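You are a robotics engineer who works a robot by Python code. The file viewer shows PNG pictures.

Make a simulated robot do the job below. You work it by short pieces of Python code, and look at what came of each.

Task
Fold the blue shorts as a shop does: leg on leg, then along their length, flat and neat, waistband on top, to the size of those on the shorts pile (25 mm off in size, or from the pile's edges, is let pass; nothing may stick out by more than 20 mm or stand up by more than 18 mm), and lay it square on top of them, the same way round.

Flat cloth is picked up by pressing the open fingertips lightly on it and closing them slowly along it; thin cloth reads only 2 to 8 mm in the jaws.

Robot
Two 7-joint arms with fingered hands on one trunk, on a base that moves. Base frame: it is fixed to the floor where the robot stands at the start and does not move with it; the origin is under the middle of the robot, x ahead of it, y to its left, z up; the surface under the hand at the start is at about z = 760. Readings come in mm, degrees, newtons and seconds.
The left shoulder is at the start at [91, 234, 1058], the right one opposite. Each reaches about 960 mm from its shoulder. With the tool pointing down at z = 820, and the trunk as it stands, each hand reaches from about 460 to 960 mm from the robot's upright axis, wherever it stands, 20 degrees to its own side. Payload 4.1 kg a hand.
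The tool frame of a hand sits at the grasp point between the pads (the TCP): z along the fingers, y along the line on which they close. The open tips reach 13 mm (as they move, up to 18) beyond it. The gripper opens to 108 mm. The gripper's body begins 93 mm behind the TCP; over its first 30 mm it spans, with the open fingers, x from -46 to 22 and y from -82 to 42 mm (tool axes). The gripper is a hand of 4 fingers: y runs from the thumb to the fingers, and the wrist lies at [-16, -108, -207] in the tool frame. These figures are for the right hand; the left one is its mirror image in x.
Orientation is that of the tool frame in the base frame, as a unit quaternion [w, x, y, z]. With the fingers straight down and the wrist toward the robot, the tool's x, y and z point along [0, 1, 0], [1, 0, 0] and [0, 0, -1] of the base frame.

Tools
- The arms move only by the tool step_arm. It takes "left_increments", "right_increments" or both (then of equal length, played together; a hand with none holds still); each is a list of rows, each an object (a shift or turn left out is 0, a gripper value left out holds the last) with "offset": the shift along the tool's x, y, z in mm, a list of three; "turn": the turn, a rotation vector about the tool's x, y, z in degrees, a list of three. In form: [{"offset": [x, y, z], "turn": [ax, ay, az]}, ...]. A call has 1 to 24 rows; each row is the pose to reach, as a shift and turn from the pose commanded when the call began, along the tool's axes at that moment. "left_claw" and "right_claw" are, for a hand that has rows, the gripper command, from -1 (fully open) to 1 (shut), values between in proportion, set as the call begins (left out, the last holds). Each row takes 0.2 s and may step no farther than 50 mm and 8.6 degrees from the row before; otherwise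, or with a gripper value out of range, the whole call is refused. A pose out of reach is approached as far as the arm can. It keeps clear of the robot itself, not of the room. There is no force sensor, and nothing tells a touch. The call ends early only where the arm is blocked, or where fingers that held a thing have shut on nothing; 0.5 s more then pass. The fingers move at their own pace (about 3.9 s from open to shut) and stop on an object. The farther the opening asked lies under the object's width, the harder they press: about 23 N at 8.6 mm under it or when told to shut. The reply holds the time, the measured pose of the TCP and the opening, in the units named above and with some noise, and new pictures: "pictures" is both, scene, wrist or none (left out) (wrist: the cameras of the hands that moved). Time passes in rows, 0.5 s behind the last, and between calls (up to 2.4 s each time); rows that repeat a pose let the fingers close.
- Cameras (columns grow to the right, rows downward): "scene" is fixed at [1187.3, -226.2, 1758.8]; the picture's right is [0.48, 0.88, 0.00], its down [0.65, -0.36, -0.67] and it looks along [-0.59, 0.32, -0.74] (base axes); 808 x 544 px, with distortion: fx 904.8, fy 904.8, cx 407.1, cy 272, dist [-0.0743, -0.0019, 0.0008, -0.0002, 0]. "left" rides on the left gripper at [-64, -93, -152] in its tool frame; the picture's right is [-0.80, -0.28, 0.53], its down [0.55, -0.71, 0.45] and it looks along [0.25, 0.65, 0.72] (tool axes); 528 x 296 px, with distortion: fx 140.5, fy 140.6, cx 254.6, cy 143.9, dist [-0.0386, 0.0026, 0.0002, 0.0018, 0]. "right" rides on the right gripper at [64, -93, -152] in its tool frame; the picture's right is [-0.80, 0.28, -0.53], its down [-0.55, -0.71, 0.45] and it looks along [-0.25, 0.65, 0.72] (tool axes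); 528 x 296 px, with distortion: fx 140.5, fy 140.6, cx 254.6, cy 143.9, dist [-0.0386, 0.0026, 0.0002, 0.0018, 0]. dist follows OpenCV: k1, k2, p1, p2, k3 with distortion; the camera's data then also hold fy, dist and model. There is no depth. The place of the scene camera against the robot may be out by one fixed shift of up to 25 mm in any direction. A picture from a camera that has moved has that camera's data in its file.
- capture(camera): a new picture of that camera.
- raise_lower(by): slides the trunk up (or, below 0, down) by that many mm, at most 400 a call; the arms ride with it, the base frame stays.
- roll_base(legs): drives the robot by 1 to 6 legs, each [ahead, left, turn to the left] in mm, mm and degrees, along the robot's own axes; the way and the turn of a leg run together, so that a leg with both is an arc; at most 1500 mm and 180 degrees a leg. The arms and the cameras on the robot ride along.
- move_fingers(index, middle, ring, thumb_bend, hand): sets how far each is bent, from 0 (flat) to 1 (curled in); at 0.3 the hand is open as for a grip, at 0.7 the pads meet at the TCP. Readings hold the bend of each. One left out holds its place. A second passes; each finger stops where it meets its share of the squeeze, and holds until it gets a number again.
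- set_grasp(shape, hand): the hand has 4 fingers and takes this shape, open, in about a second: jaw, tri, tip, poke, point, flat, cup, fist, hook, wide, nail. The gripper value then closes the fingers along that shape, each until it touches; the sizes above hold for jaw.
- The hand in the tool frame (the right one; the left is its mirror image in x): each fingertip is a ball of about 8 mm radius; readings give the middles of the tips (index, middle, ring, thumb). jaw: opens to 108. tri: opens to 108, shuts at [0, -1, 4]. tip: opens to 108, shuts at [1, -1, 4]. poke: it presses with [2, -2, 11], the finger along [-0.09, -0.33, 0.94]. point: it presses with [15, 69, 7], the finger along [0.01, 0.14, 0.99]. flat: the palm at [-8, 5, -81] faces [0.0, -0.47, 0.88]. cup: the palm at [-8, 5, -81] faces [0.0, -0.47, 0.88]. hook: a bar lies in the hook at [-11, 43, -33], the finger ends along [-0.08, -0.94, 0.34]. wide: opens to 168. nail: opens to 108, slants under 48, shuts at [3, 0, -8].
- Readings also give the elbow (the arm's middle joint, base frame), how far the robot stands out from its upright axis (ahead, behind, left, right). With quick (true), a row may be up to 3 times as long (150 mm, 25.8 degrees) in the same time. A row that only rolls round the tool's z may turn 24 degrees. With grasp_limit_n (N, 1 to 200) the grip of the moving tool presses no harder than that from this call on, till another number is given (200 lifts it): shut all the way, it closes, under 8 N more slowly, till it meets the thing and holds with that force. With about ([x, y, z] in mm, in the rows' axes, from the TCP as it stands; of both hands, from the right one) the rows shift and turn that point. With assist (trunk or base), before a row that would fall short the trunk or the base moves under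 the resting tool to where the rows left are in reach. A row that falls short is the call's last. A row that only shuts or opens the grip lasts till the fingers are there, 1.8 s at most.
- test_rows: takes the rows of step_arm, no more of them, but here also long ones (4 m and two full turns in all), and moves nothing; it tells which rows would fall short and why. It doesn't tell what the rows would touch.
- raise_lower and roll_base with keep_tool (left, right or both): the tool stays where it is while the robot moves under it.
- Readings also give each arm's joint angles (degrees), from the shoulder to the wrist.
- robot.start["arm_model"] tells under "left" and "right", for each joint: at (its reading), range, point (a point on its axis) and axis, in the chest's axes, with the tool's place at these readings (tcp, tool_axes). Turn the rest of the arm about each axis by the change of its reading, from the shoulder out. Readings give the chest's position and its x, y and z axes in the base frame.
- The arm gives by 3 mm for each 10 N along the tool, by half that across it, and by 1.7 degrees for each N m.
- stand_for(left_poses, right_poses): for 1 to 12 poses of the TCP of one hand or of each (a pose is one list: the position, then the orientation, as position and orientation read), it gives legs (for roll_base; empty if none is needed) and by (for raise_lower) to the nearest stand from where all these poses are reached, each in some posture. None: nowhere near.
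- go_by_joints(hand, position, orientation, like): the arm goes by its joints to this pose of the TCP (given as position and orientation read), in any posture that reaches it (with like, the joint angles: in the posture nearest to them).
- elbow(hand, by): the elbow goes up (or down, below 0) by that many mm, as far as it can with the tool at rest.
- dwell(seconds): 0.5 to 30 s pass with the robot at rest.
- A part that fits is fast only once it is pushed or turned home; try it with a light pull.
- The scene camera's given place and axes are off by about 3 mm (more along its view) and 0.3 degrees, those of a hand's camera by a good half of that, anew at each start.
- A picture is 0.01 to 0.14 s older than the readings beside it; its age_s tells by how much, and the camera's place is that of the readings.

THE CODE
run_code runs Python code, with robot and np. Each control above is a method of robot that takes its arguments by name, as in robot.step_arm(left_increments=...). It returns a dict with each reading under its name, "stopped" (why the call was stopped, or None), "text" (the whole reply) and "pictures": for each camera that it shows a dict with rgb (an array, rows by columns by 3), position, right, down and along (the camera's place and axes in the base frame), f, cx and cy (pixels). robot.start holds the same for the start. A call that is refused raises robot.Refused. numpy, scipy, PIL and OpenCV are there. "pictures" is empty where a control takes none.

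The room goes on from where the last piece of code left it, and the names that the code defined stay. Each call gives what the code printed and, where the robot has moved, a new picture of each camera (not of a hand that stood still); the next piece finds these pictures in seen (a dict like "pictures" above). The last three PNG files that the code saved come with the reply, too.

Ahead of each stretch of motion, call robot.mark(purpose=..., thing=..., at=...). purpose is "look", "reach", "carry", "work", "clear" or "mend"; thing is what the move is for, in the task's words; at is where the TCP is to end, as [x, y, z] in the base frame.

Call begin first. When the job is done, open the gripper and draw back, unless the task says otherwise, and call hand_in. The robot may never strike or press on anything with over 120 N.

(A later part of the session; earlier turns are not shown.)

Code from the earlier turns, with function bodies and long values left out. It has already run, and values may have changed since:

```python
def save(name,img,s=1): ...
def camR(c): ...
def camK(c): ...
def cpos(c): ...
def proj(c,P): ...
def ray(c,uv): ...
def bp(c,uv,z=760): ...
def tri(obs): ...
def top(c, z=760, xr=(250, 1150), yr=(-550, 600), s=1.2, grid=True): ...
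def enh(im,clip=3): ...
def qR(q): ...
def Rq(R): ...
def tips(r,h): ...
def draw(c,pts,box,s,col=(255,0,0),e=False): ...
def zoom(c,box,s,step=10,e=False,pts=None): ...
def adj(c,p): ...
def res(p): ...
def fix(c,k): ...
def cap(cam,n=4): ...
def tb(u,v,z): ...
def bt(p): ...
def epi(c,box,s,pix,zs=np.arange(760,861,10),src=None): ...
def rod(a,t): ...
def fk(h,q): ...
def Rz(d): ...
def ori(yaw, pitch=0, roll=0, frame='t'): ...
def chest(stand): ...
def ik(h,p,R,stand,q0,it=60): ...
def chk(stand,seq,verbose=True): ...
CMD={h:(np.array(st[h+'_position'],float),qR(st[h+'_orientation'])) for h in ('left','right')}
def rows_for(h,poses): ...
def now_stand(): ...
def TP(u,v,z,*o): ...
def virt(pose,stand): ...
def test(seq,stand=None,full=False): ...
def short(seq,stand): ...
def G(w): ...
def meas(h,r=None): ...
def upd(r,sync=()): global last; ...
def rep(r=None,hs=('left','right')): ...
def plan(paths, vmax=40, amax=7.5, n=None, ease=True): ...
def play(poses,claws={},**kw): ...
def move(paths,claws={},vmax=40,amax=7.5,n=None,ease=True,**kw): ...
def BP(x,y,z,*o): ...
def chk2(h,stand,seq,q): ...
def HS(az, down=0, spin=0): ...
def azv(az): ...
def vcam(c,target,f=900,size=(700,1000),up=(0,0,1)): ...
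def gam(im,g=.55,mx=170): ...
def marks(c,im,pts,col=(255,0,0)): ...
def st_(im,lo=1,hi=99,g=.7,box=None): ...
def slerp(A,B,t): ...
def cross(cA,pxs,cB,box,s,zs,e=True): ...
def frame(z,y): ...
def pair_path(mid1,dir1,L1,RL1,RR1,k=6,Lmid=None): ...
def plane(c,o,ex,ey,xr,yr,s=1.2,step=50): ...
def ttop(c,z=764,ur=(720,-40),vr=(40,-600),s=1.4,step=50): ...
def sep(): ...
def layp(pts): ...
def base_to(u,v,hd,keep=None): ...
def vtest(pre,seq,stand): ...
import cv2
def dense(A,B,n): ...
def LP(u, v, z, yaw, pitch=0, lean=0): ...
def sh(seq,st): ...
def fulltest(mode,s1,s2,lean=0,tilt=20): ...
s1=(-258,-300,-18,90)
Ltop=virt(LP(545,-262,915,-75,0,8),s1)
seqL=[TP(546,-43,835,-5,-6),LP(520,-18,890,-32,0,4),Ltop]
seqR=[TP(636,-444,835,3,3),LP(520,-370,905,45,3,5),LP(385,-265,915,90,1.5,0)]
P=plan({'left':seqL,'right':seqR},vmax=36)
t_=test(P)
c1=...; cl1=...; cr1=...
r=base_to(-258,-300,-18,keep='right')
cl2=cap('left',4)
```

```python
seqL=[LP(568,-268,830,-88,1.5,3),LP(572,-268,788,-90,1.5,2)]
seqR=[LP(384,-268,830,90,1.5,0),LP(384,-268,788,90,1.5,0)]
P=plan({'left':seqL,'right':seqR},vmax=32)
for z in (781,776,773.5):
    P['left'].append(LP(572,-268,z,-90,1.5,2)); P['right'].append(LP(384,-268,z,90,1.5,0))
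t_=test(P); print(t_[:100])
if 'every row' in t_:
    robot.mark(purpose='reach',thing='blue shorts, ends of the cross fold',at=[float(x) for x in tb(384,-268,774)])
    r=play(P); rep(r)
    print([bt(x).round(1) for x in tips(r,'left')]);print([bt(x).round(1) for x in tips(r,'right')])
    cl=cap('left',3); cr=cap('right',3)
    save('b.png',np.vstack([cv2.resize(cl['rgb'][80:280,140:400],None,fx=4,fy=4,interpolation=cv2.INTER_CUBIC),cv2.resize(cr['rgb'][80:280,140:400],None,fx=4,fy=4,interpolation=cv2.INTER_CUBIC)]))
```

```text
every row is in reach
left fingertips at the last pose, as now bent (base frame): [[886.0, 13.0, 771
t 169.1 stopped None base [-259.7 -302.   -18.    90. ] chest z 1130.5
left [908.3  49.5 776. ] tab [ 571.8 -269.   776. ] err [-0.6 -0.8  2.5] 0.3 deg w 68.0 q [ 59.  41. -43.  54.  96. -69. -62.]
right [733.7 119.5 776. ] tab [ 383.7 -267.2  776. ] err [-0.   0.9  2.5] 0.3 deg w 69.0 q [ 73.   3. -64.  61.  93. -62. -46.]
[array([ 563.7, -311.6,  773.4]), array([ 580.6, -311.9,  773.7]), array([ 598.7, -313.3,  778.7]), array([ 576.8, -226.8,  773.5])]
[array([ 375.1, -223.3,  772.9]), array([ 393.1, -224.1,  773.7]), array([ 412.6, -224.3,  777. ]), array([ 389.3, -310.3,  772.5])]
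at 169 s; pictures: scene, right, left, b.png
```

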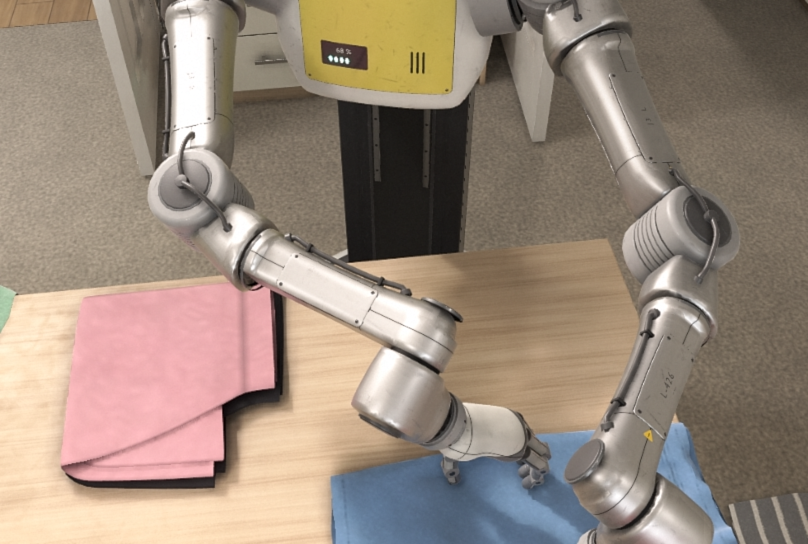

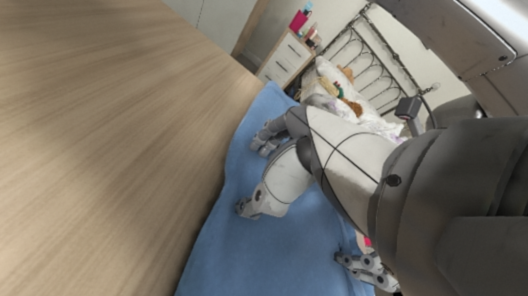

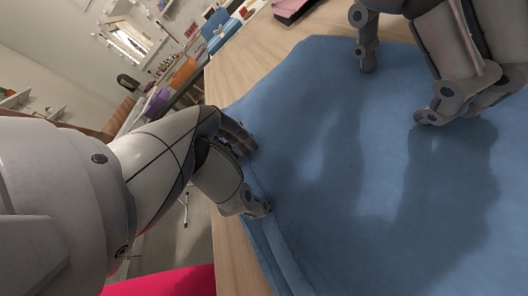

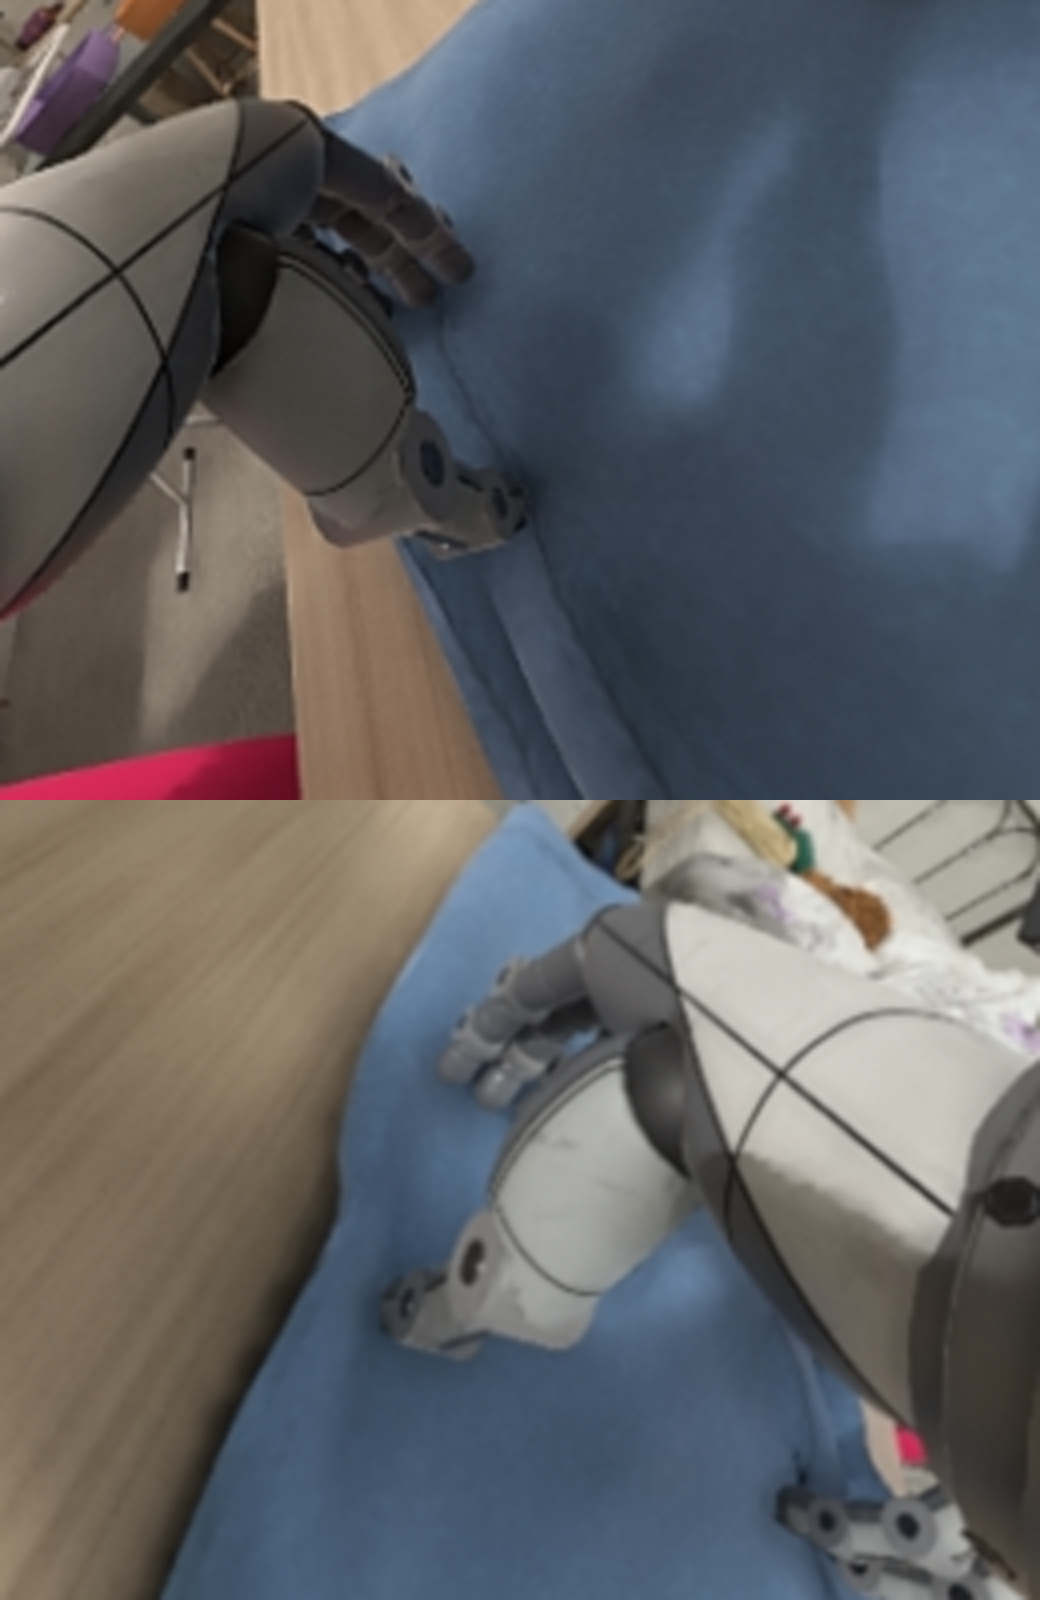

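```python
N=14
P={'left':[LP(572,-268,773,-90,1.5,2)]*N,'right':[LP(384,-268,773,90,1.5,0)]*N}
r=play(P,{'left':1,'right':1}); rep(r)
print([bt(x).round(1) for x in tips(r,'left')]);print([bt(x).round(1) for x in tips(r,'right')])
cl=cap('left',4); cr=cap('right',4)
save('b.png',np.vstack([cv2.resize(cl['rgb'][40:296,180:528],None,fx=3.2,fy=3.2,interpolation=cv2.INTER_CUBIC),cv2.resize(cr['rgb'][40:296,100:448],None,fx=3.2,fy=3.2,interpolation=cv2.INTER_CUBIC)]))
```

```text
t 175.4 stopped None base [-259.7 -302.   -18.    90. ] chest z 1130.4
left [908.   49.7 777.1] tab [ 571.4 -268.9  777.1] err [-0.9 -0.6  4.1] 0.2 deg w 0.0 q [ 59.  41. -43.  54.  96. -69. -62.]
right [734.2 118.7 776.9] tab [ 384.4 -267.7  776.9] err [0.5 0.1 3.9] 0.3 deg w 0.0 q [ 73.   3. -64.  61.  93. -62. -47.]
[array([ 563.1, -271.9,  771.7]), array([ 581.1, -273.7,  773.9]), array([ 599.1, -270.5,  776.9]), array([ 571.9, -253.2,  773.4])]
[array([ 374.7, -268.1,  772.1]), array([ 396.1, -266. ,  773. ]), array([ 412.1, -265.4,  777.4]), array([ 386.3, -286. ,  773.9])]
at 175 s; pictures: scene, right, left, b.png
```

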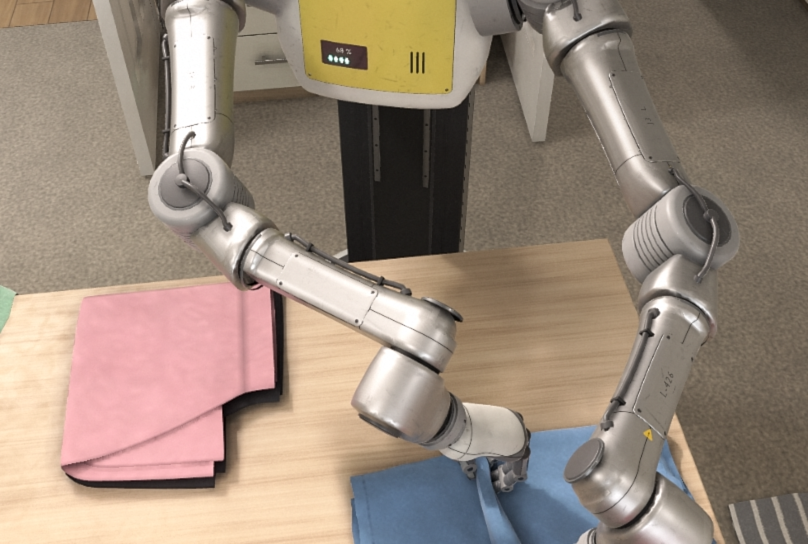

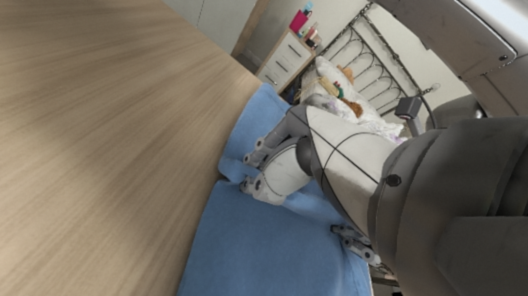

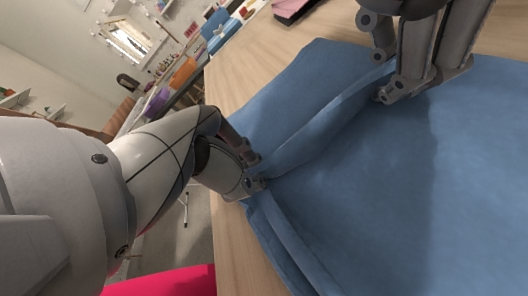

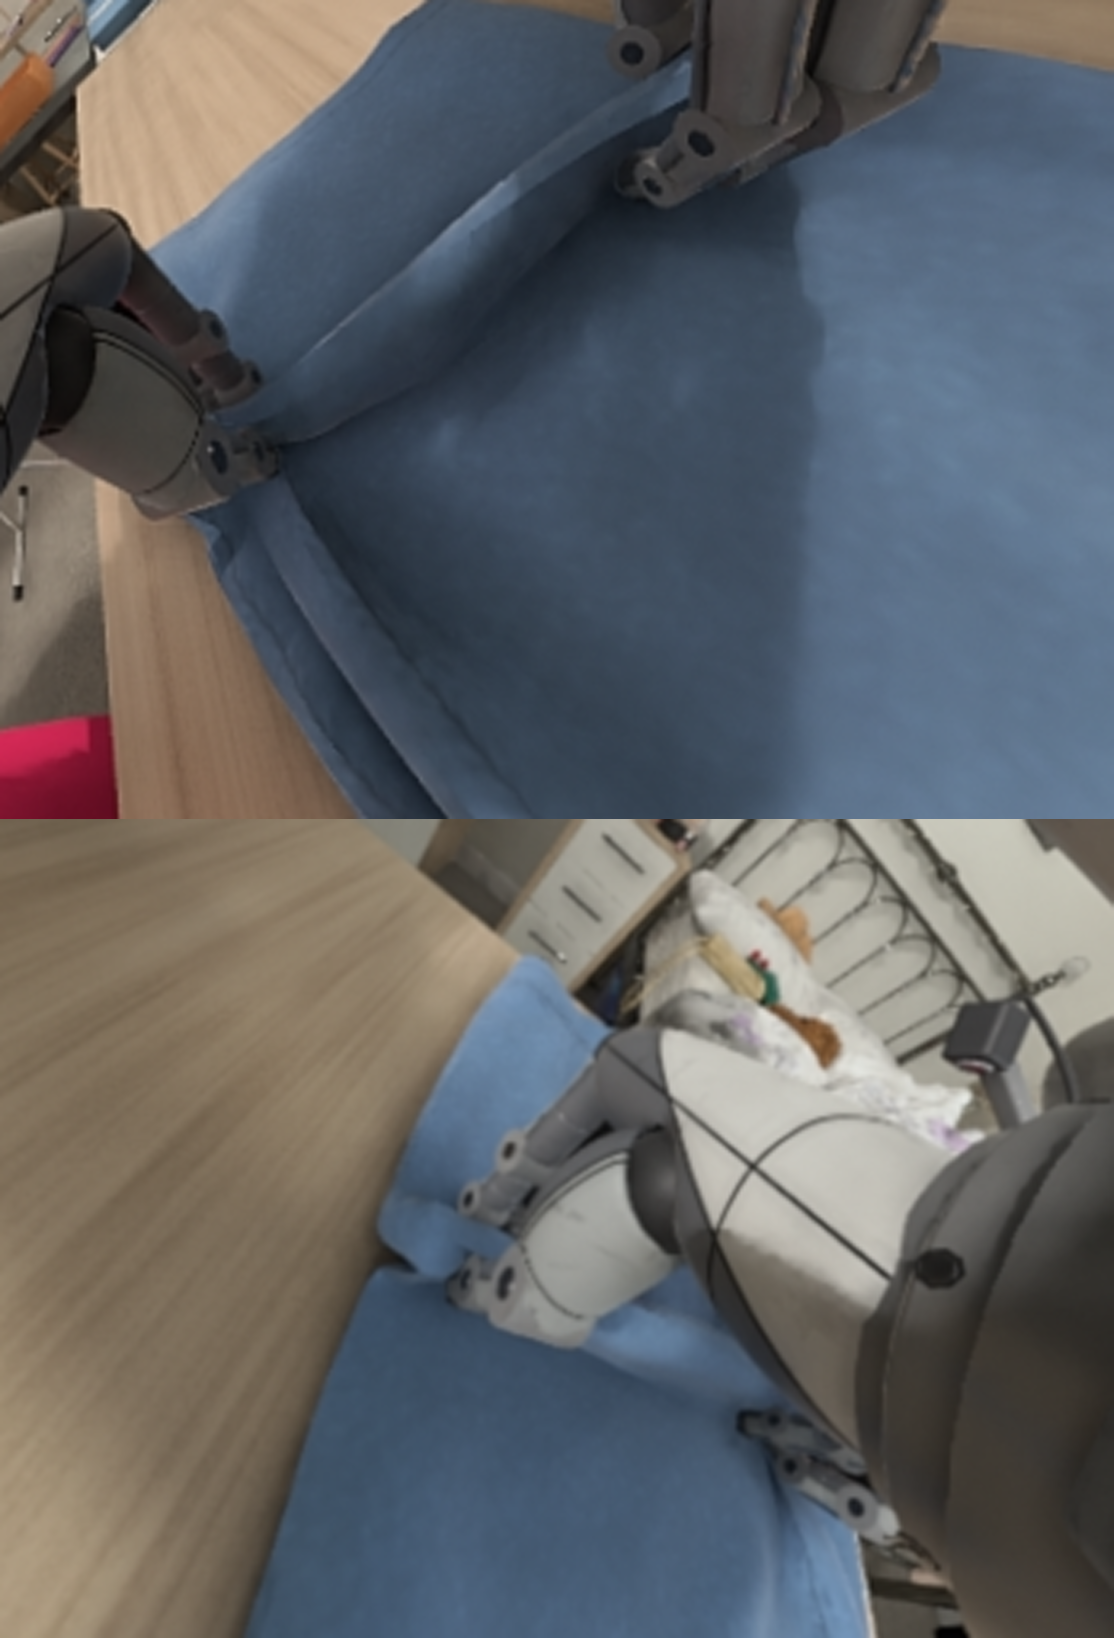

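```python
robot.mark(purpose='carry',thing='blue shorts, folded along their length onto the pile',at=[float(x) for x in tb(384,-268,870)])
r=move({'left':[LP(572,-268,870,-90,1.5,2)],'right':[LP(384,-268,870,90,1.5,0)]},vmax=24); rep(r)
cl=cap('left',4); cr=cap('right',4)
save('b.png',np.vstack([cv2.resize(cl['rgb'][40:296,180:528],None,fx=3.2,fy=3.2,interpolation=cv2.INTER_CUBIC),cv2.resize(cr['rgb'][40:296,100:448],None,fx=3.2,fy=3.2,interpolation=cv2.INTER_CUBIC)]))
```

```text
t 177.3 stopped None base [-259.7 -302.   -18.    90. ] chest z 1131.1
left [908.5  50.3 869.7] tab [ 571.7 -268.2  869.7] err [-0.4 -0.  -0.3] 0.2 deg w 0.0 q [ 63.  47. -42.  62.  98. -74. -53.]
right [733.6 118.7 870. ] tab [ 383.9 -268.   870. ] err [-0.1  0.1  0. ] 0.3 deg w 0.0 q [ 78.   7. -59.  69.  94. -67. -39.]
at 177 s; pictures: scene, right, left, b.png
```

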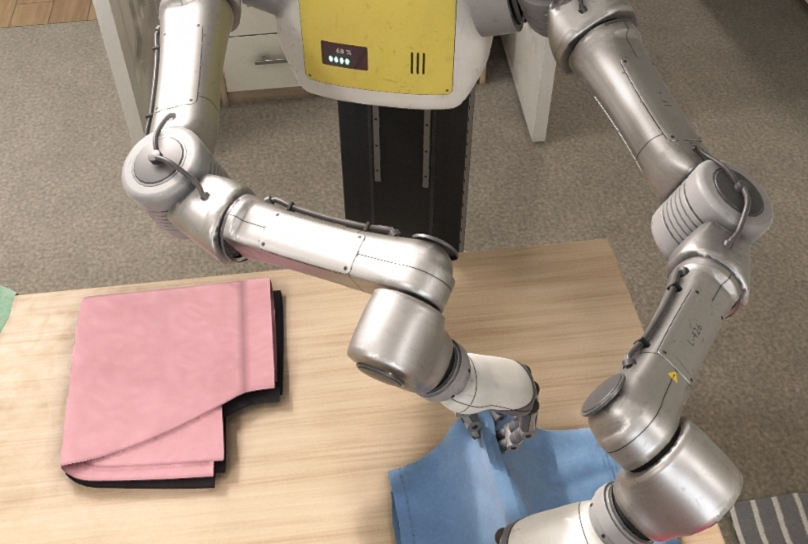

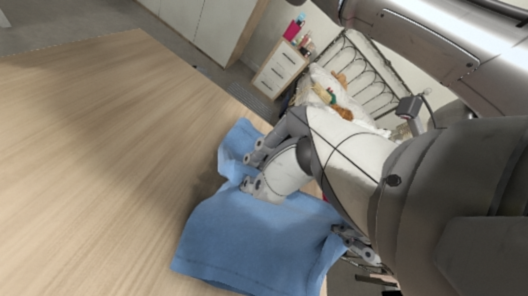

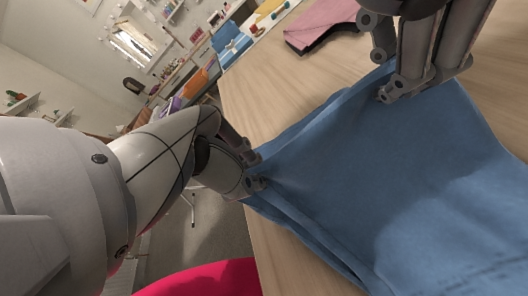

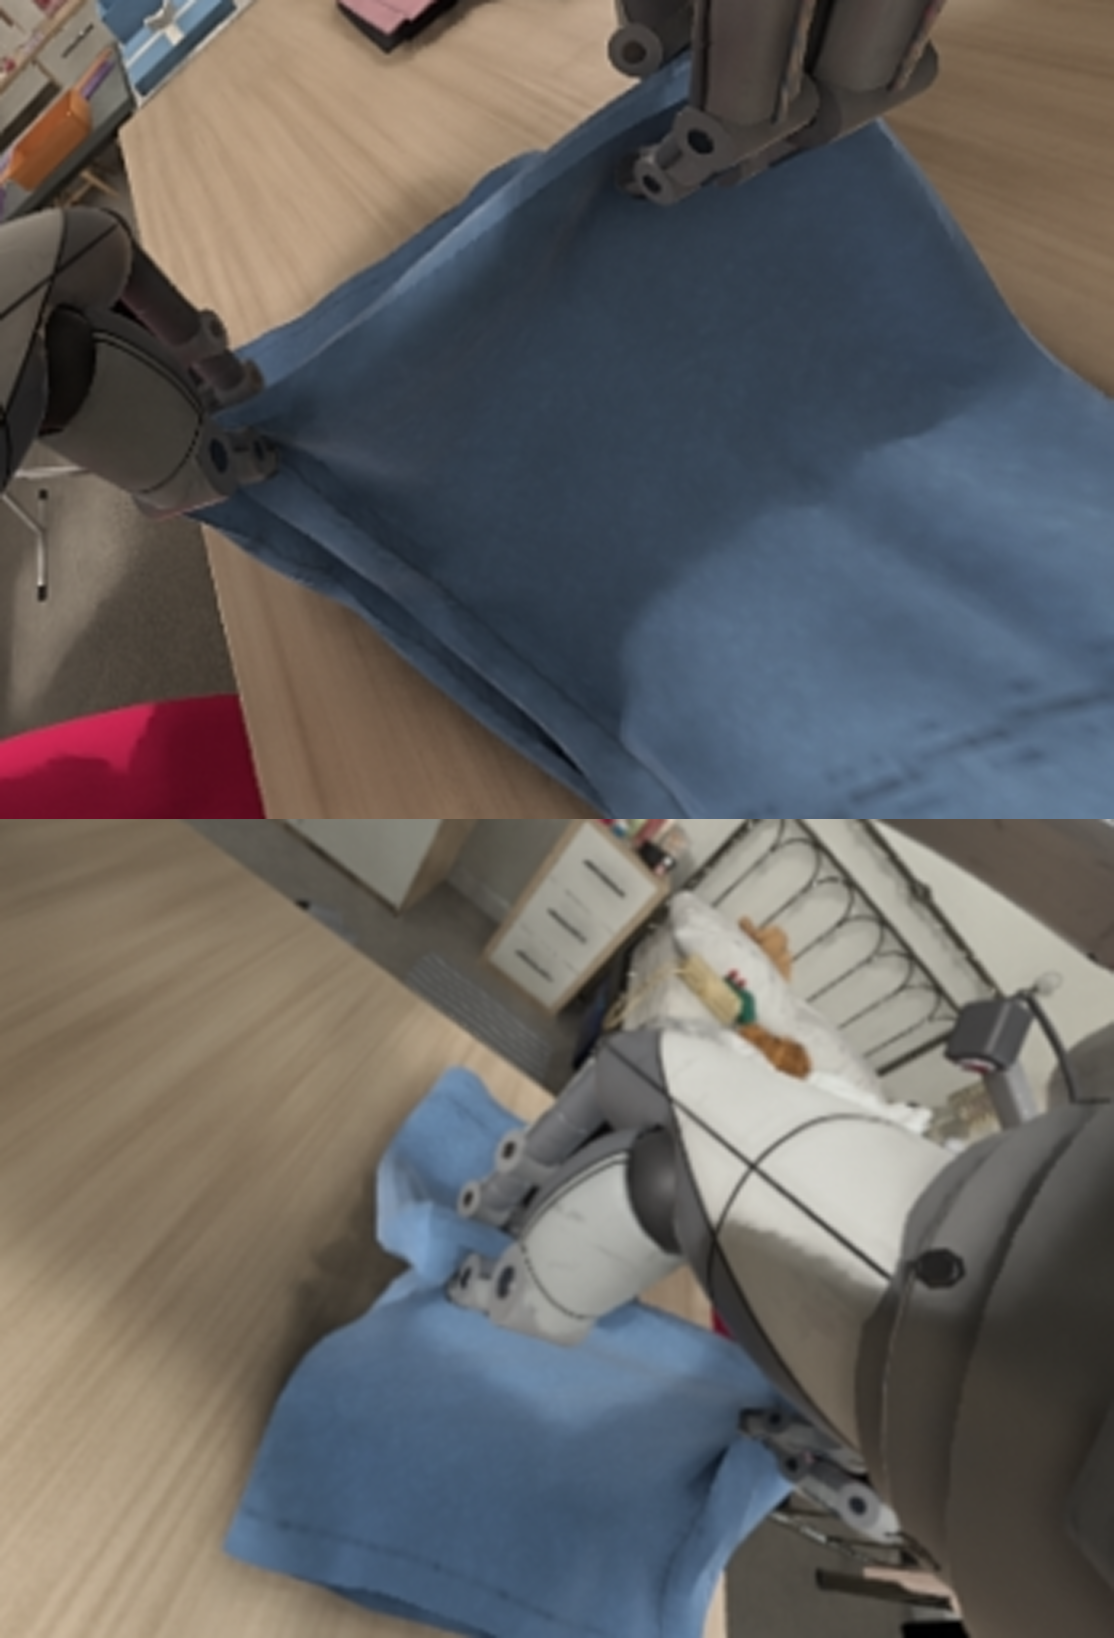

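```python
def ridge(u,v,z,tl=0,tr=0,du=188,dv=0,dz=0):
    # u: near (right) TCP; tl,tr: tilt, fingers pointing left
    return {'left':LP(u+du,v+dv,z+dz,-90,1.5-tl,2),'right':LP(u,v,z,90,1.5+tr,0)}
def rpath(L): 
    W=[ridge(*a) for a in L]; return {h:[w[h] for w in W] for h in ('left','right')}
P=plan(rpath([(384,-268,950),(370,-268,1015),(325,-268,1048),(266,-268,1055)]),vmax=28)
t_=test(P); print(len(P['left']),t_[:200])
if 'every row' in t_:
    robot.mark(purpose='carry',thing='blue shorts, folded along their length onto the pile',at=[float(x) for x in tb(84,-765,815)])
    r=play(P); rep(r)
    cl=cap('left',4); cr=cap('right',4)
    save('b.png',np.vstack([cv2.resize(cl['rgb'][40:296,180:528],None,fx=3.2,fy=3.2,interpolation=cv2.INTER_CUBIC),cv2.resize(cr['rgb'][40:296,100:448],None,fx=3.2,fy=3.2,interpolation=cv2.INTER_CUBIC)]))
```

```text
12 every row is in reach
left fingertips at the last pose, as now bent (base frame): [[789.0, 93.0, 1050.0], [805.0, 84.0, 1052.0], [823.0, 81.0, 1055.0], [804.0, 108.0, 1052.0]]
right fingertips at the 
t 180.4 stopped None base [-259.7 -302.   -18.    90. ] chest z 1129.5
left [ 798.2   93.8 1055. ] tab [ 453.1 -267.7 1055. ] err [-0.7  0.6  0. ] 0.2 deg w 0.0 q [ 67.  65. -38.  97. 106. -78. -25.]
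right [ 623.7  161.8 1055.1] tab [ 265.8 -267.7 1055.1] err [-0.1  0.3  0.1] 0.3 deg w 0.0 q [ 88.  21. -53. 101. 100. -72. -11.]
at 183 s; pictures: scene, right, left, b.png
```

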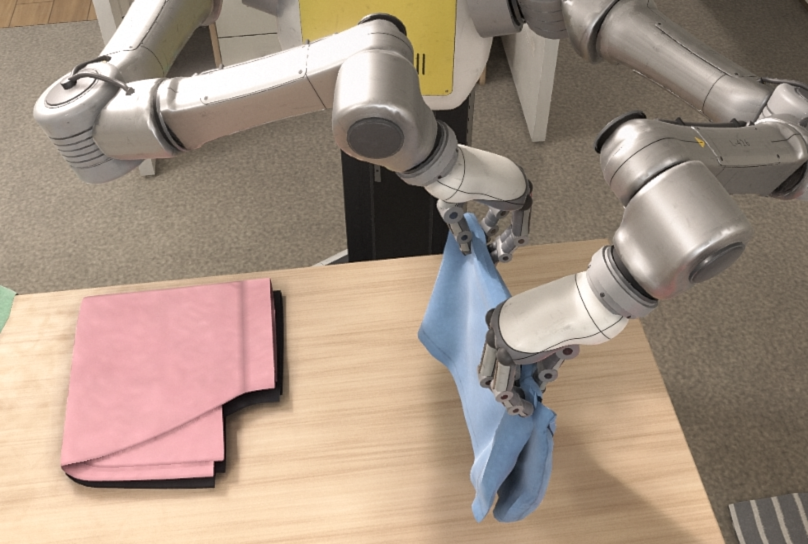

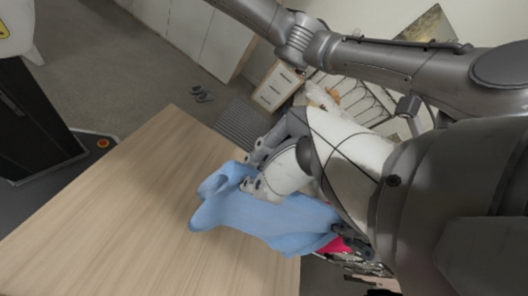

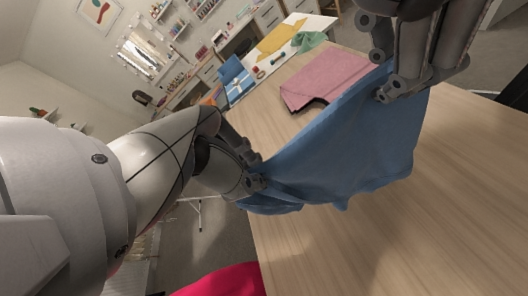

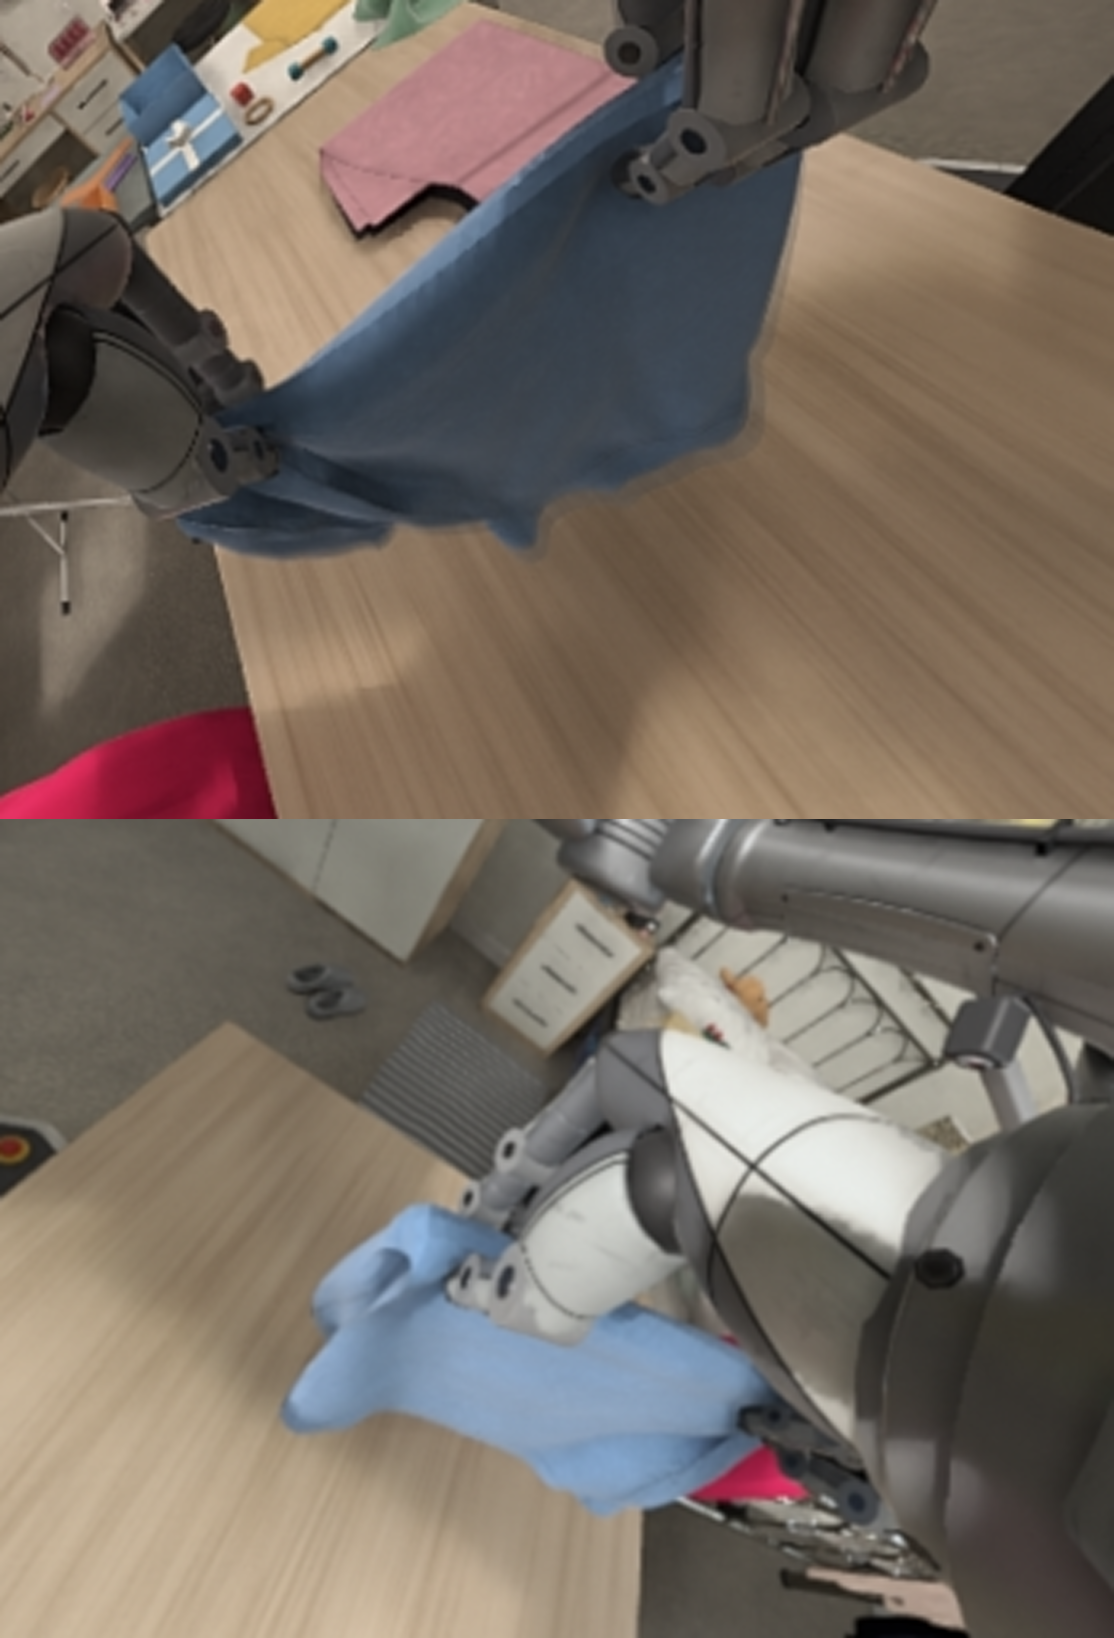

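```python
c=cap('scene',4); cl=cap('left',4); cr=cap('right',4)
save('a.png',zoom(c,(380,190,620,544),3.5,20))
save('b.png',zoom(cl,(220,50,460,240),5,10))
save('c.png',zoom(cr,(170,140,370,280),6,10))
```

```text
at 183 s; pictures: a.png, b.png, c.png
```

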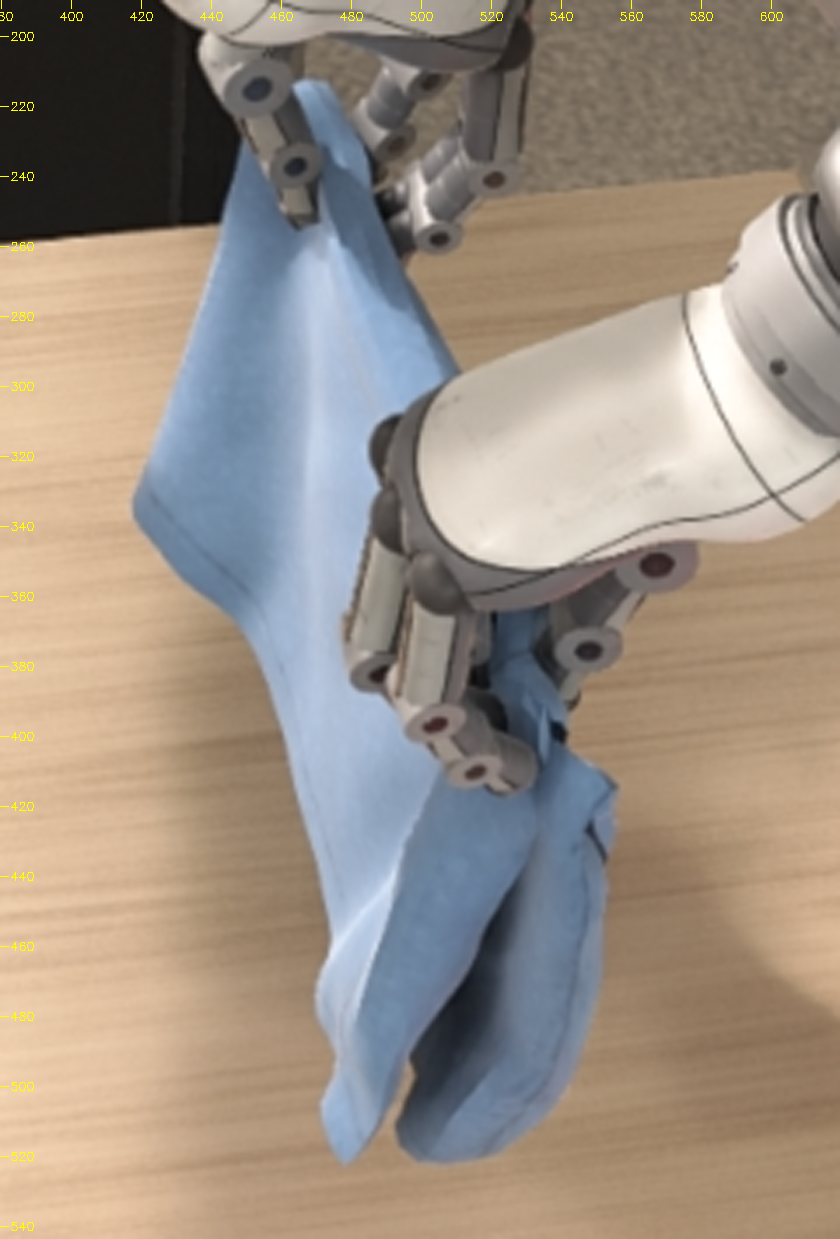

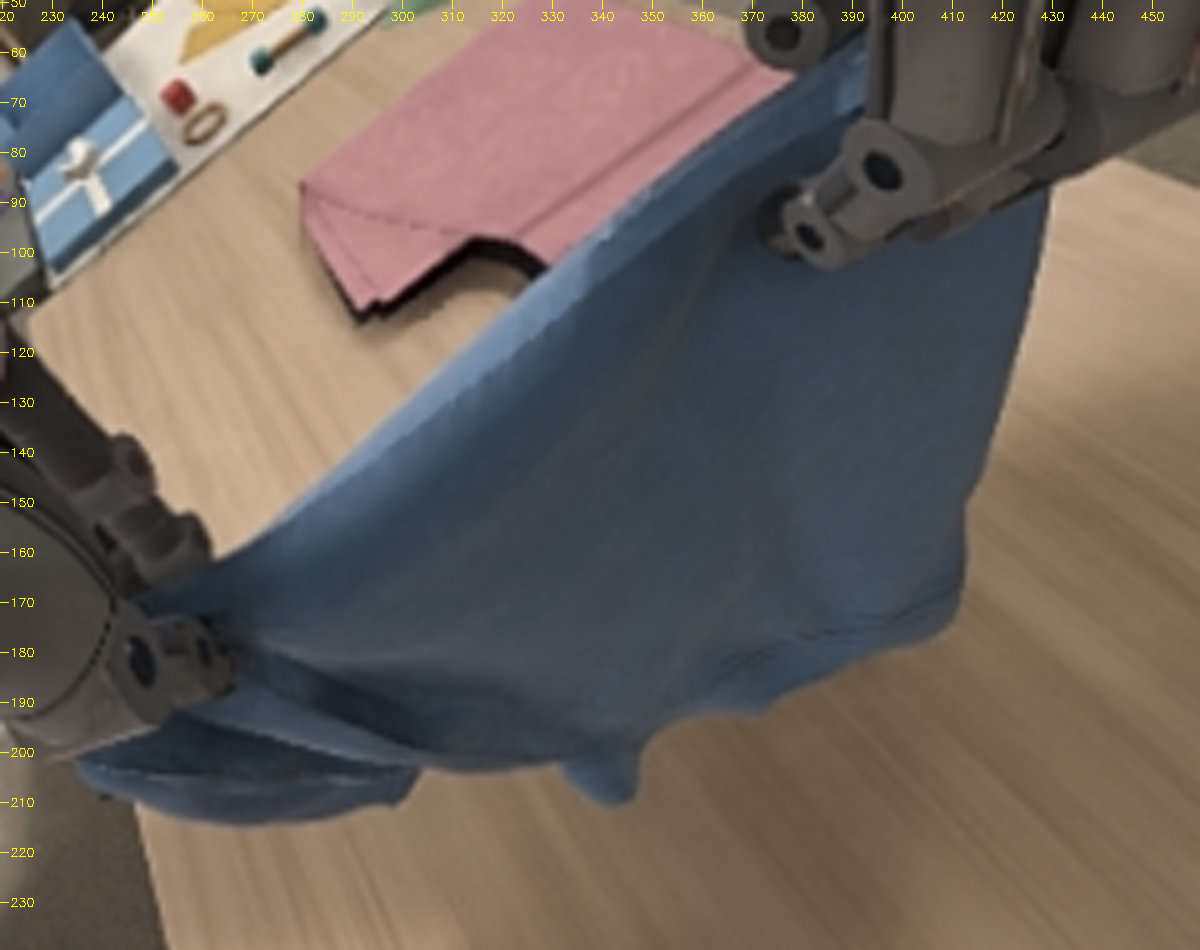

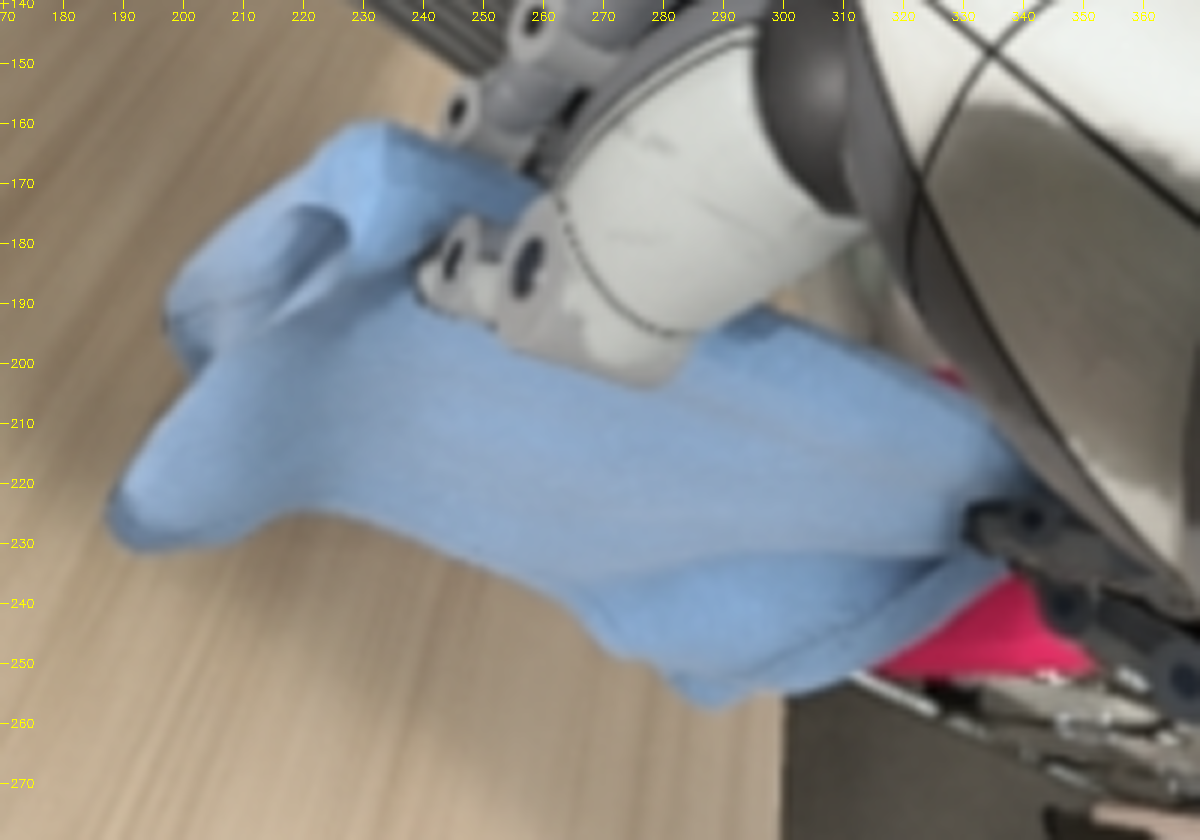

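```python
for nm,obs in [('leg near hem',[(c,(418,336)),(cr,(189,227))]),('leg far hem top',[(c,(478,522)),(cr,(288,257))]),('waist near',[(cl,(411,174)),(cr,(202,200))]),('waist near2',[(cl,(411,174)),(cr,(197,193))]),('bottom far hem',[(c,(498,520)),(cl,(299,210))]),('bottom far hem2',[(c,(495,514)),(cl,(303,204))]),('bottom ridge end',[(c,(555,413)),(cl,(235,202))])]:
    X,e=tri(obs); print(nm,bt(X).round(),e)
for px in [(343,210),(411,174),(372,191)]:
    d=ray(cl,px); o=cpos(cl); print(px,[bt(o+d*(z-o[2])/d[2]).round() for z in (810,830)])
```

```text
leg near hem [ 254. -335.  891.] [np.float64(1.7), np.float64(1.7)]
leg far hem top [ 504. -310.  888.] [np.float64(0.8), np.float64(0.8)]
waist near [ 255. -241.  797.] [np.float64(19.9), np.float64(19.9)]
waist near2 [ 242. -234.  779.] [np.float64(9.0), np.float64(9.0)]
bottom far hem [ 480. -267.  824.] [np.float64(11.5), np.float64(11.5)]
bottom far hem2 [ 468. -272.  818.] [np.float64(6.7), np.float64(6.7)]
bottom ridge end [ 492. -244. 1061.] [np.float64(1.8), np.float64(1.8)]
(343, 210) [array([ 397., -219.,  810.]), array([ 396., -217.,  830.])]
(411, 174) [array([ 247., -224.,  810.]), array([ 254., -221.,  830.])]
(372, 191) [array([ 324., -228.,  810.]), array([ 327., -225.,  830.])]
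at 183 s; pictures: none, as the robot has not moved
```

```python
def vp(L,st):
    W=rpath(L); return {h:[virt(p,st) for p in W[h]] for h in W}
for st in [(-440,-450,-18,90),(-420,-450,-18,90),(-420,-470,-18,90),(-400,-470,-18,90),(-440,-490,-18,90),(-420,-490,-18,90)]:
    v0=-268+st[1]+302
    for tl in (20,10):
        L=[(90,v0-10,1020),(84,v0-35,985),(84,-490,955),(84,-570,922,3,5),(84,-680,865,tl*.6,15),(84,-765,815,tl,25),(84,-800,825,tl*.7,25),(84,-810,880,tl*.3,20)]
        print(st,tl,v0,sh(vp(L,st),None))
```

```text
(-440, -450, -18, 90) 20 -416 {'l': 'row 6, 7, 8 (row 6: stretched; short by 13.0 mm and 1.0 degrees; anoth'}
(-440, -450, -18, 90) 10 -416 {}
(-420, -450, -18, 90) 20 -416 {'l': 'row 7 (row 7: stretched; short by 7.0 mm and 1.0 degrees; another post'}
(-420, -450, -18, 90) 10 -416 {}
(-420, -470, -18, 90) 20 -436 {}
(-420, -470, -18, 90) 10 -436 {}
(-400, -470, -18, 90) 20 -436 {}
(-400, -470, -18, 90) 10 -436 {}
(-440, -490, -18, 90) 20 -456 {}
(-440, -490, -18, 90) 10 -456 {}
(-420, -490, -18, 90) 20 -456 {}
(-420, -490, -18, 90) 10 -456 {}
at 183 s; pictures: scene
```

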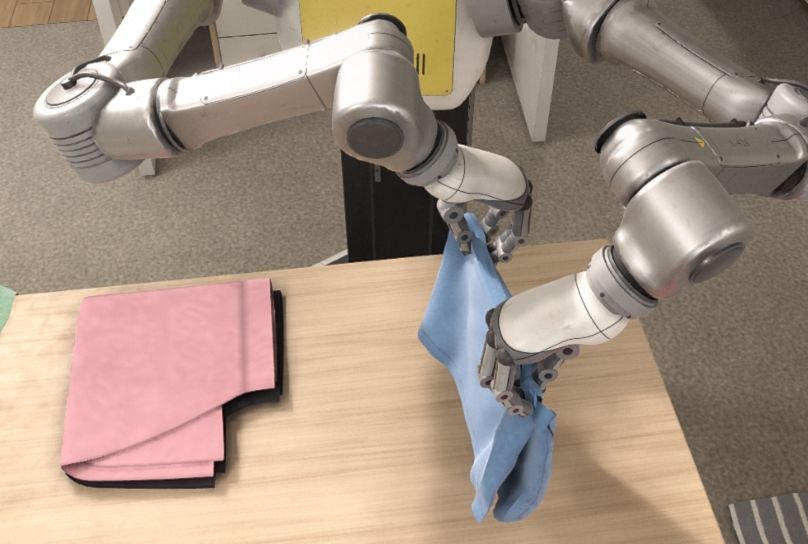

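```python
robot.mark(purpose='carry',thing='blue shorts, folded along their length onto the pile',at=[float(x) for x in tb(84,-765,815)])
r=base_to(-425,-450,-18); rep(r)
c=cap('scene',3); cl=cap('left',3); cr=cap('right',3)
save('a.png',zoom(c,(200,40,520,420),3,20))
```

```text
t 185.5 stopped None base [-421.1 -450.5  -18.2   90. ] chest z 1129.5
left [ 592.    13.5 1054.4] tab [ 290.1 -417.4 1054.4] err [0. 0. 0.] 0.0 deg w 0.0 q [ 67.  65. -38.  97. 106. -78. -25.]
right [ 417.5   82.1 1054.3] tab [ 102.6 -416.9 1054.3] err [0. 0. 0.] 0.0 deg w 0.0 q [ 88.  21. -53. 101. 100. -72. -11.]
at 189 s; pictures: scene, right, left, a.png
```

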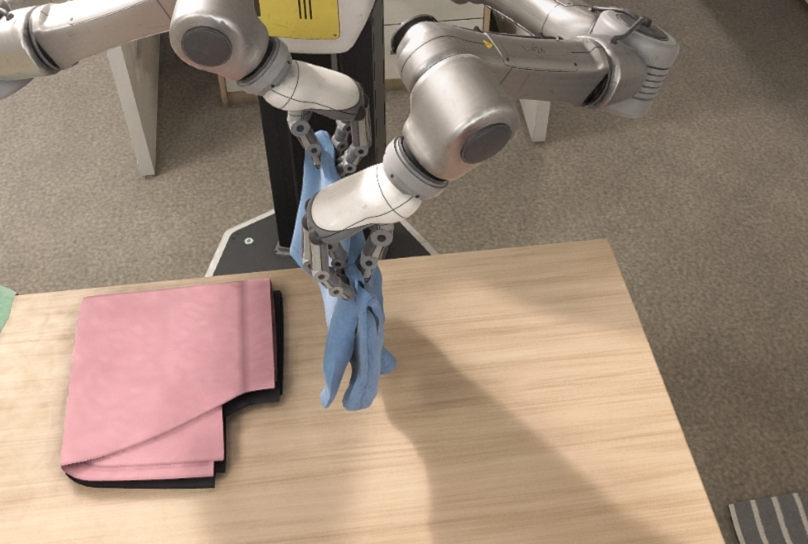

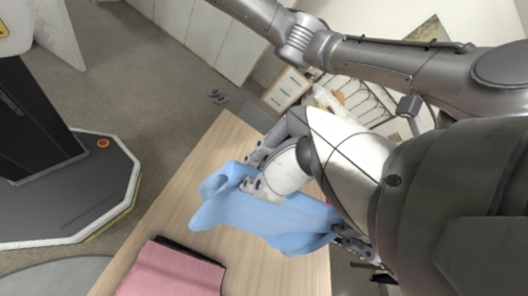

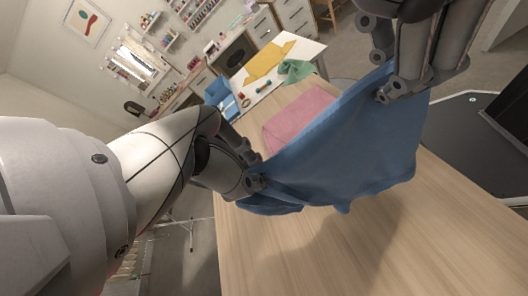

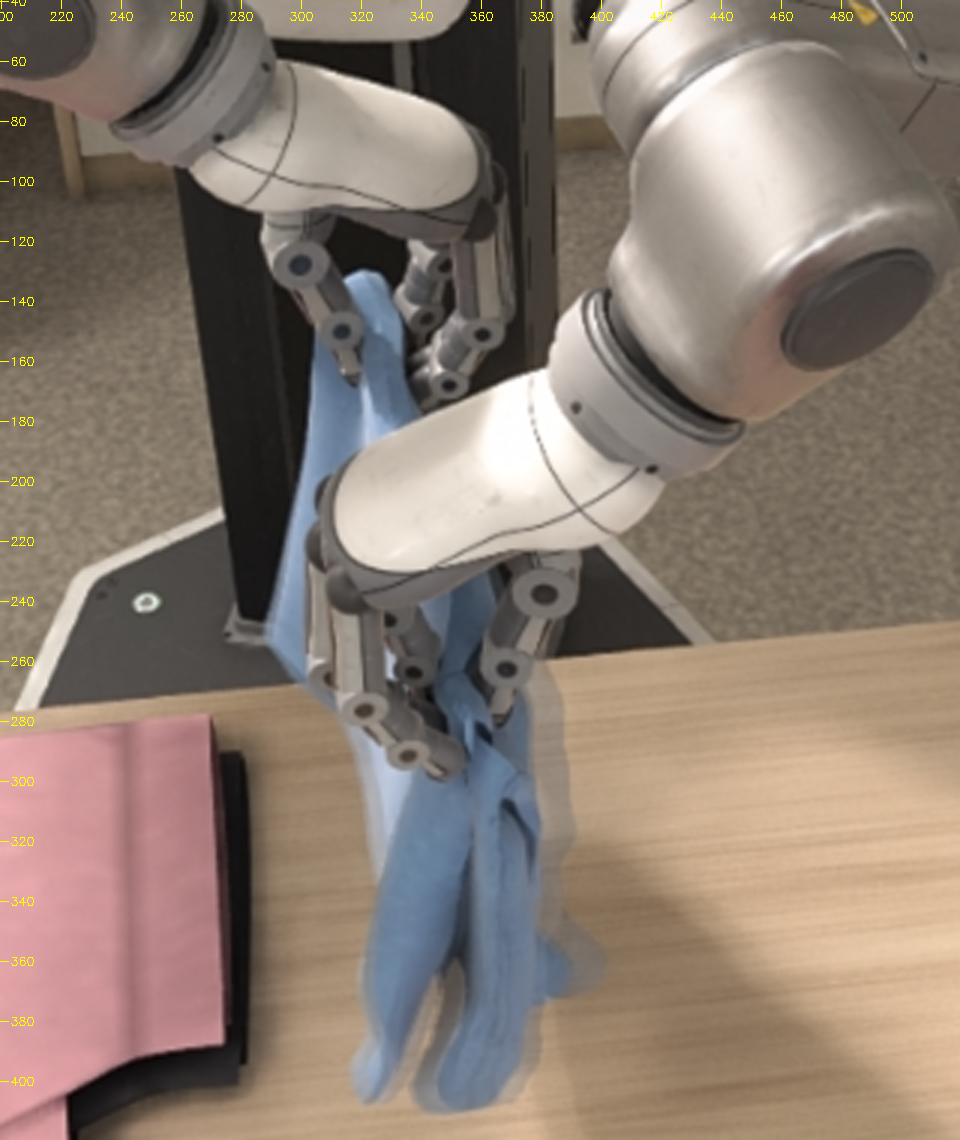

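```python
P=plan(rpath([(86,-424,1026),(84,-452,992),(84,-505,957),(84,-590,920,2,5)]),vmax=22)
t_=test(P); print(len(P['left']),t_[:100])
if 'every row' in t_:
    r=play(P); rep(r)
    c=cap('scene',3); cl=cap('left',3); cr=cap('right',3)
    save('a.png',zoom(c,(60,140,460,520),3,20))
    save('b.png',np.vstack([cv2.resize(cl['rgb'][40:296,180:528],None,fx=3.2,fy=3.2,interpolation=cv2.INTER_CUBIC),cv2.resize(cr['rgb'][40:296,100:448],None,fx=3.2,fy=3.2,interpolation=cv2.INTER_CUBIC)]))
```

```text
13 every row is in reach
left fingertips at the last pose, as now bent (base frame): [[503.0, -141.0, 9
t 192.3 stopped None base [-421.1 -450.5  -18.2   90. ] chest z 1129.6
left [ 511.2 -141.1  919.9] tab [ 271.  -590.8  919.9] err [-1.2 -0.4 -0.1] 0.2 deg w 0.0 q [ 67.  44. -51.  94.  86. -67. -15.]
right [336.4 -73.2 919.5] tab [  83.5 -591.   919.5] err [-0.8 -0.8 -0.5] 0.3 deg w 0.0 q [ 65.  40. -52. 113. 101. -68. -30.]
at 193 s; pictures: scene, right, left, a.png, b.png
```

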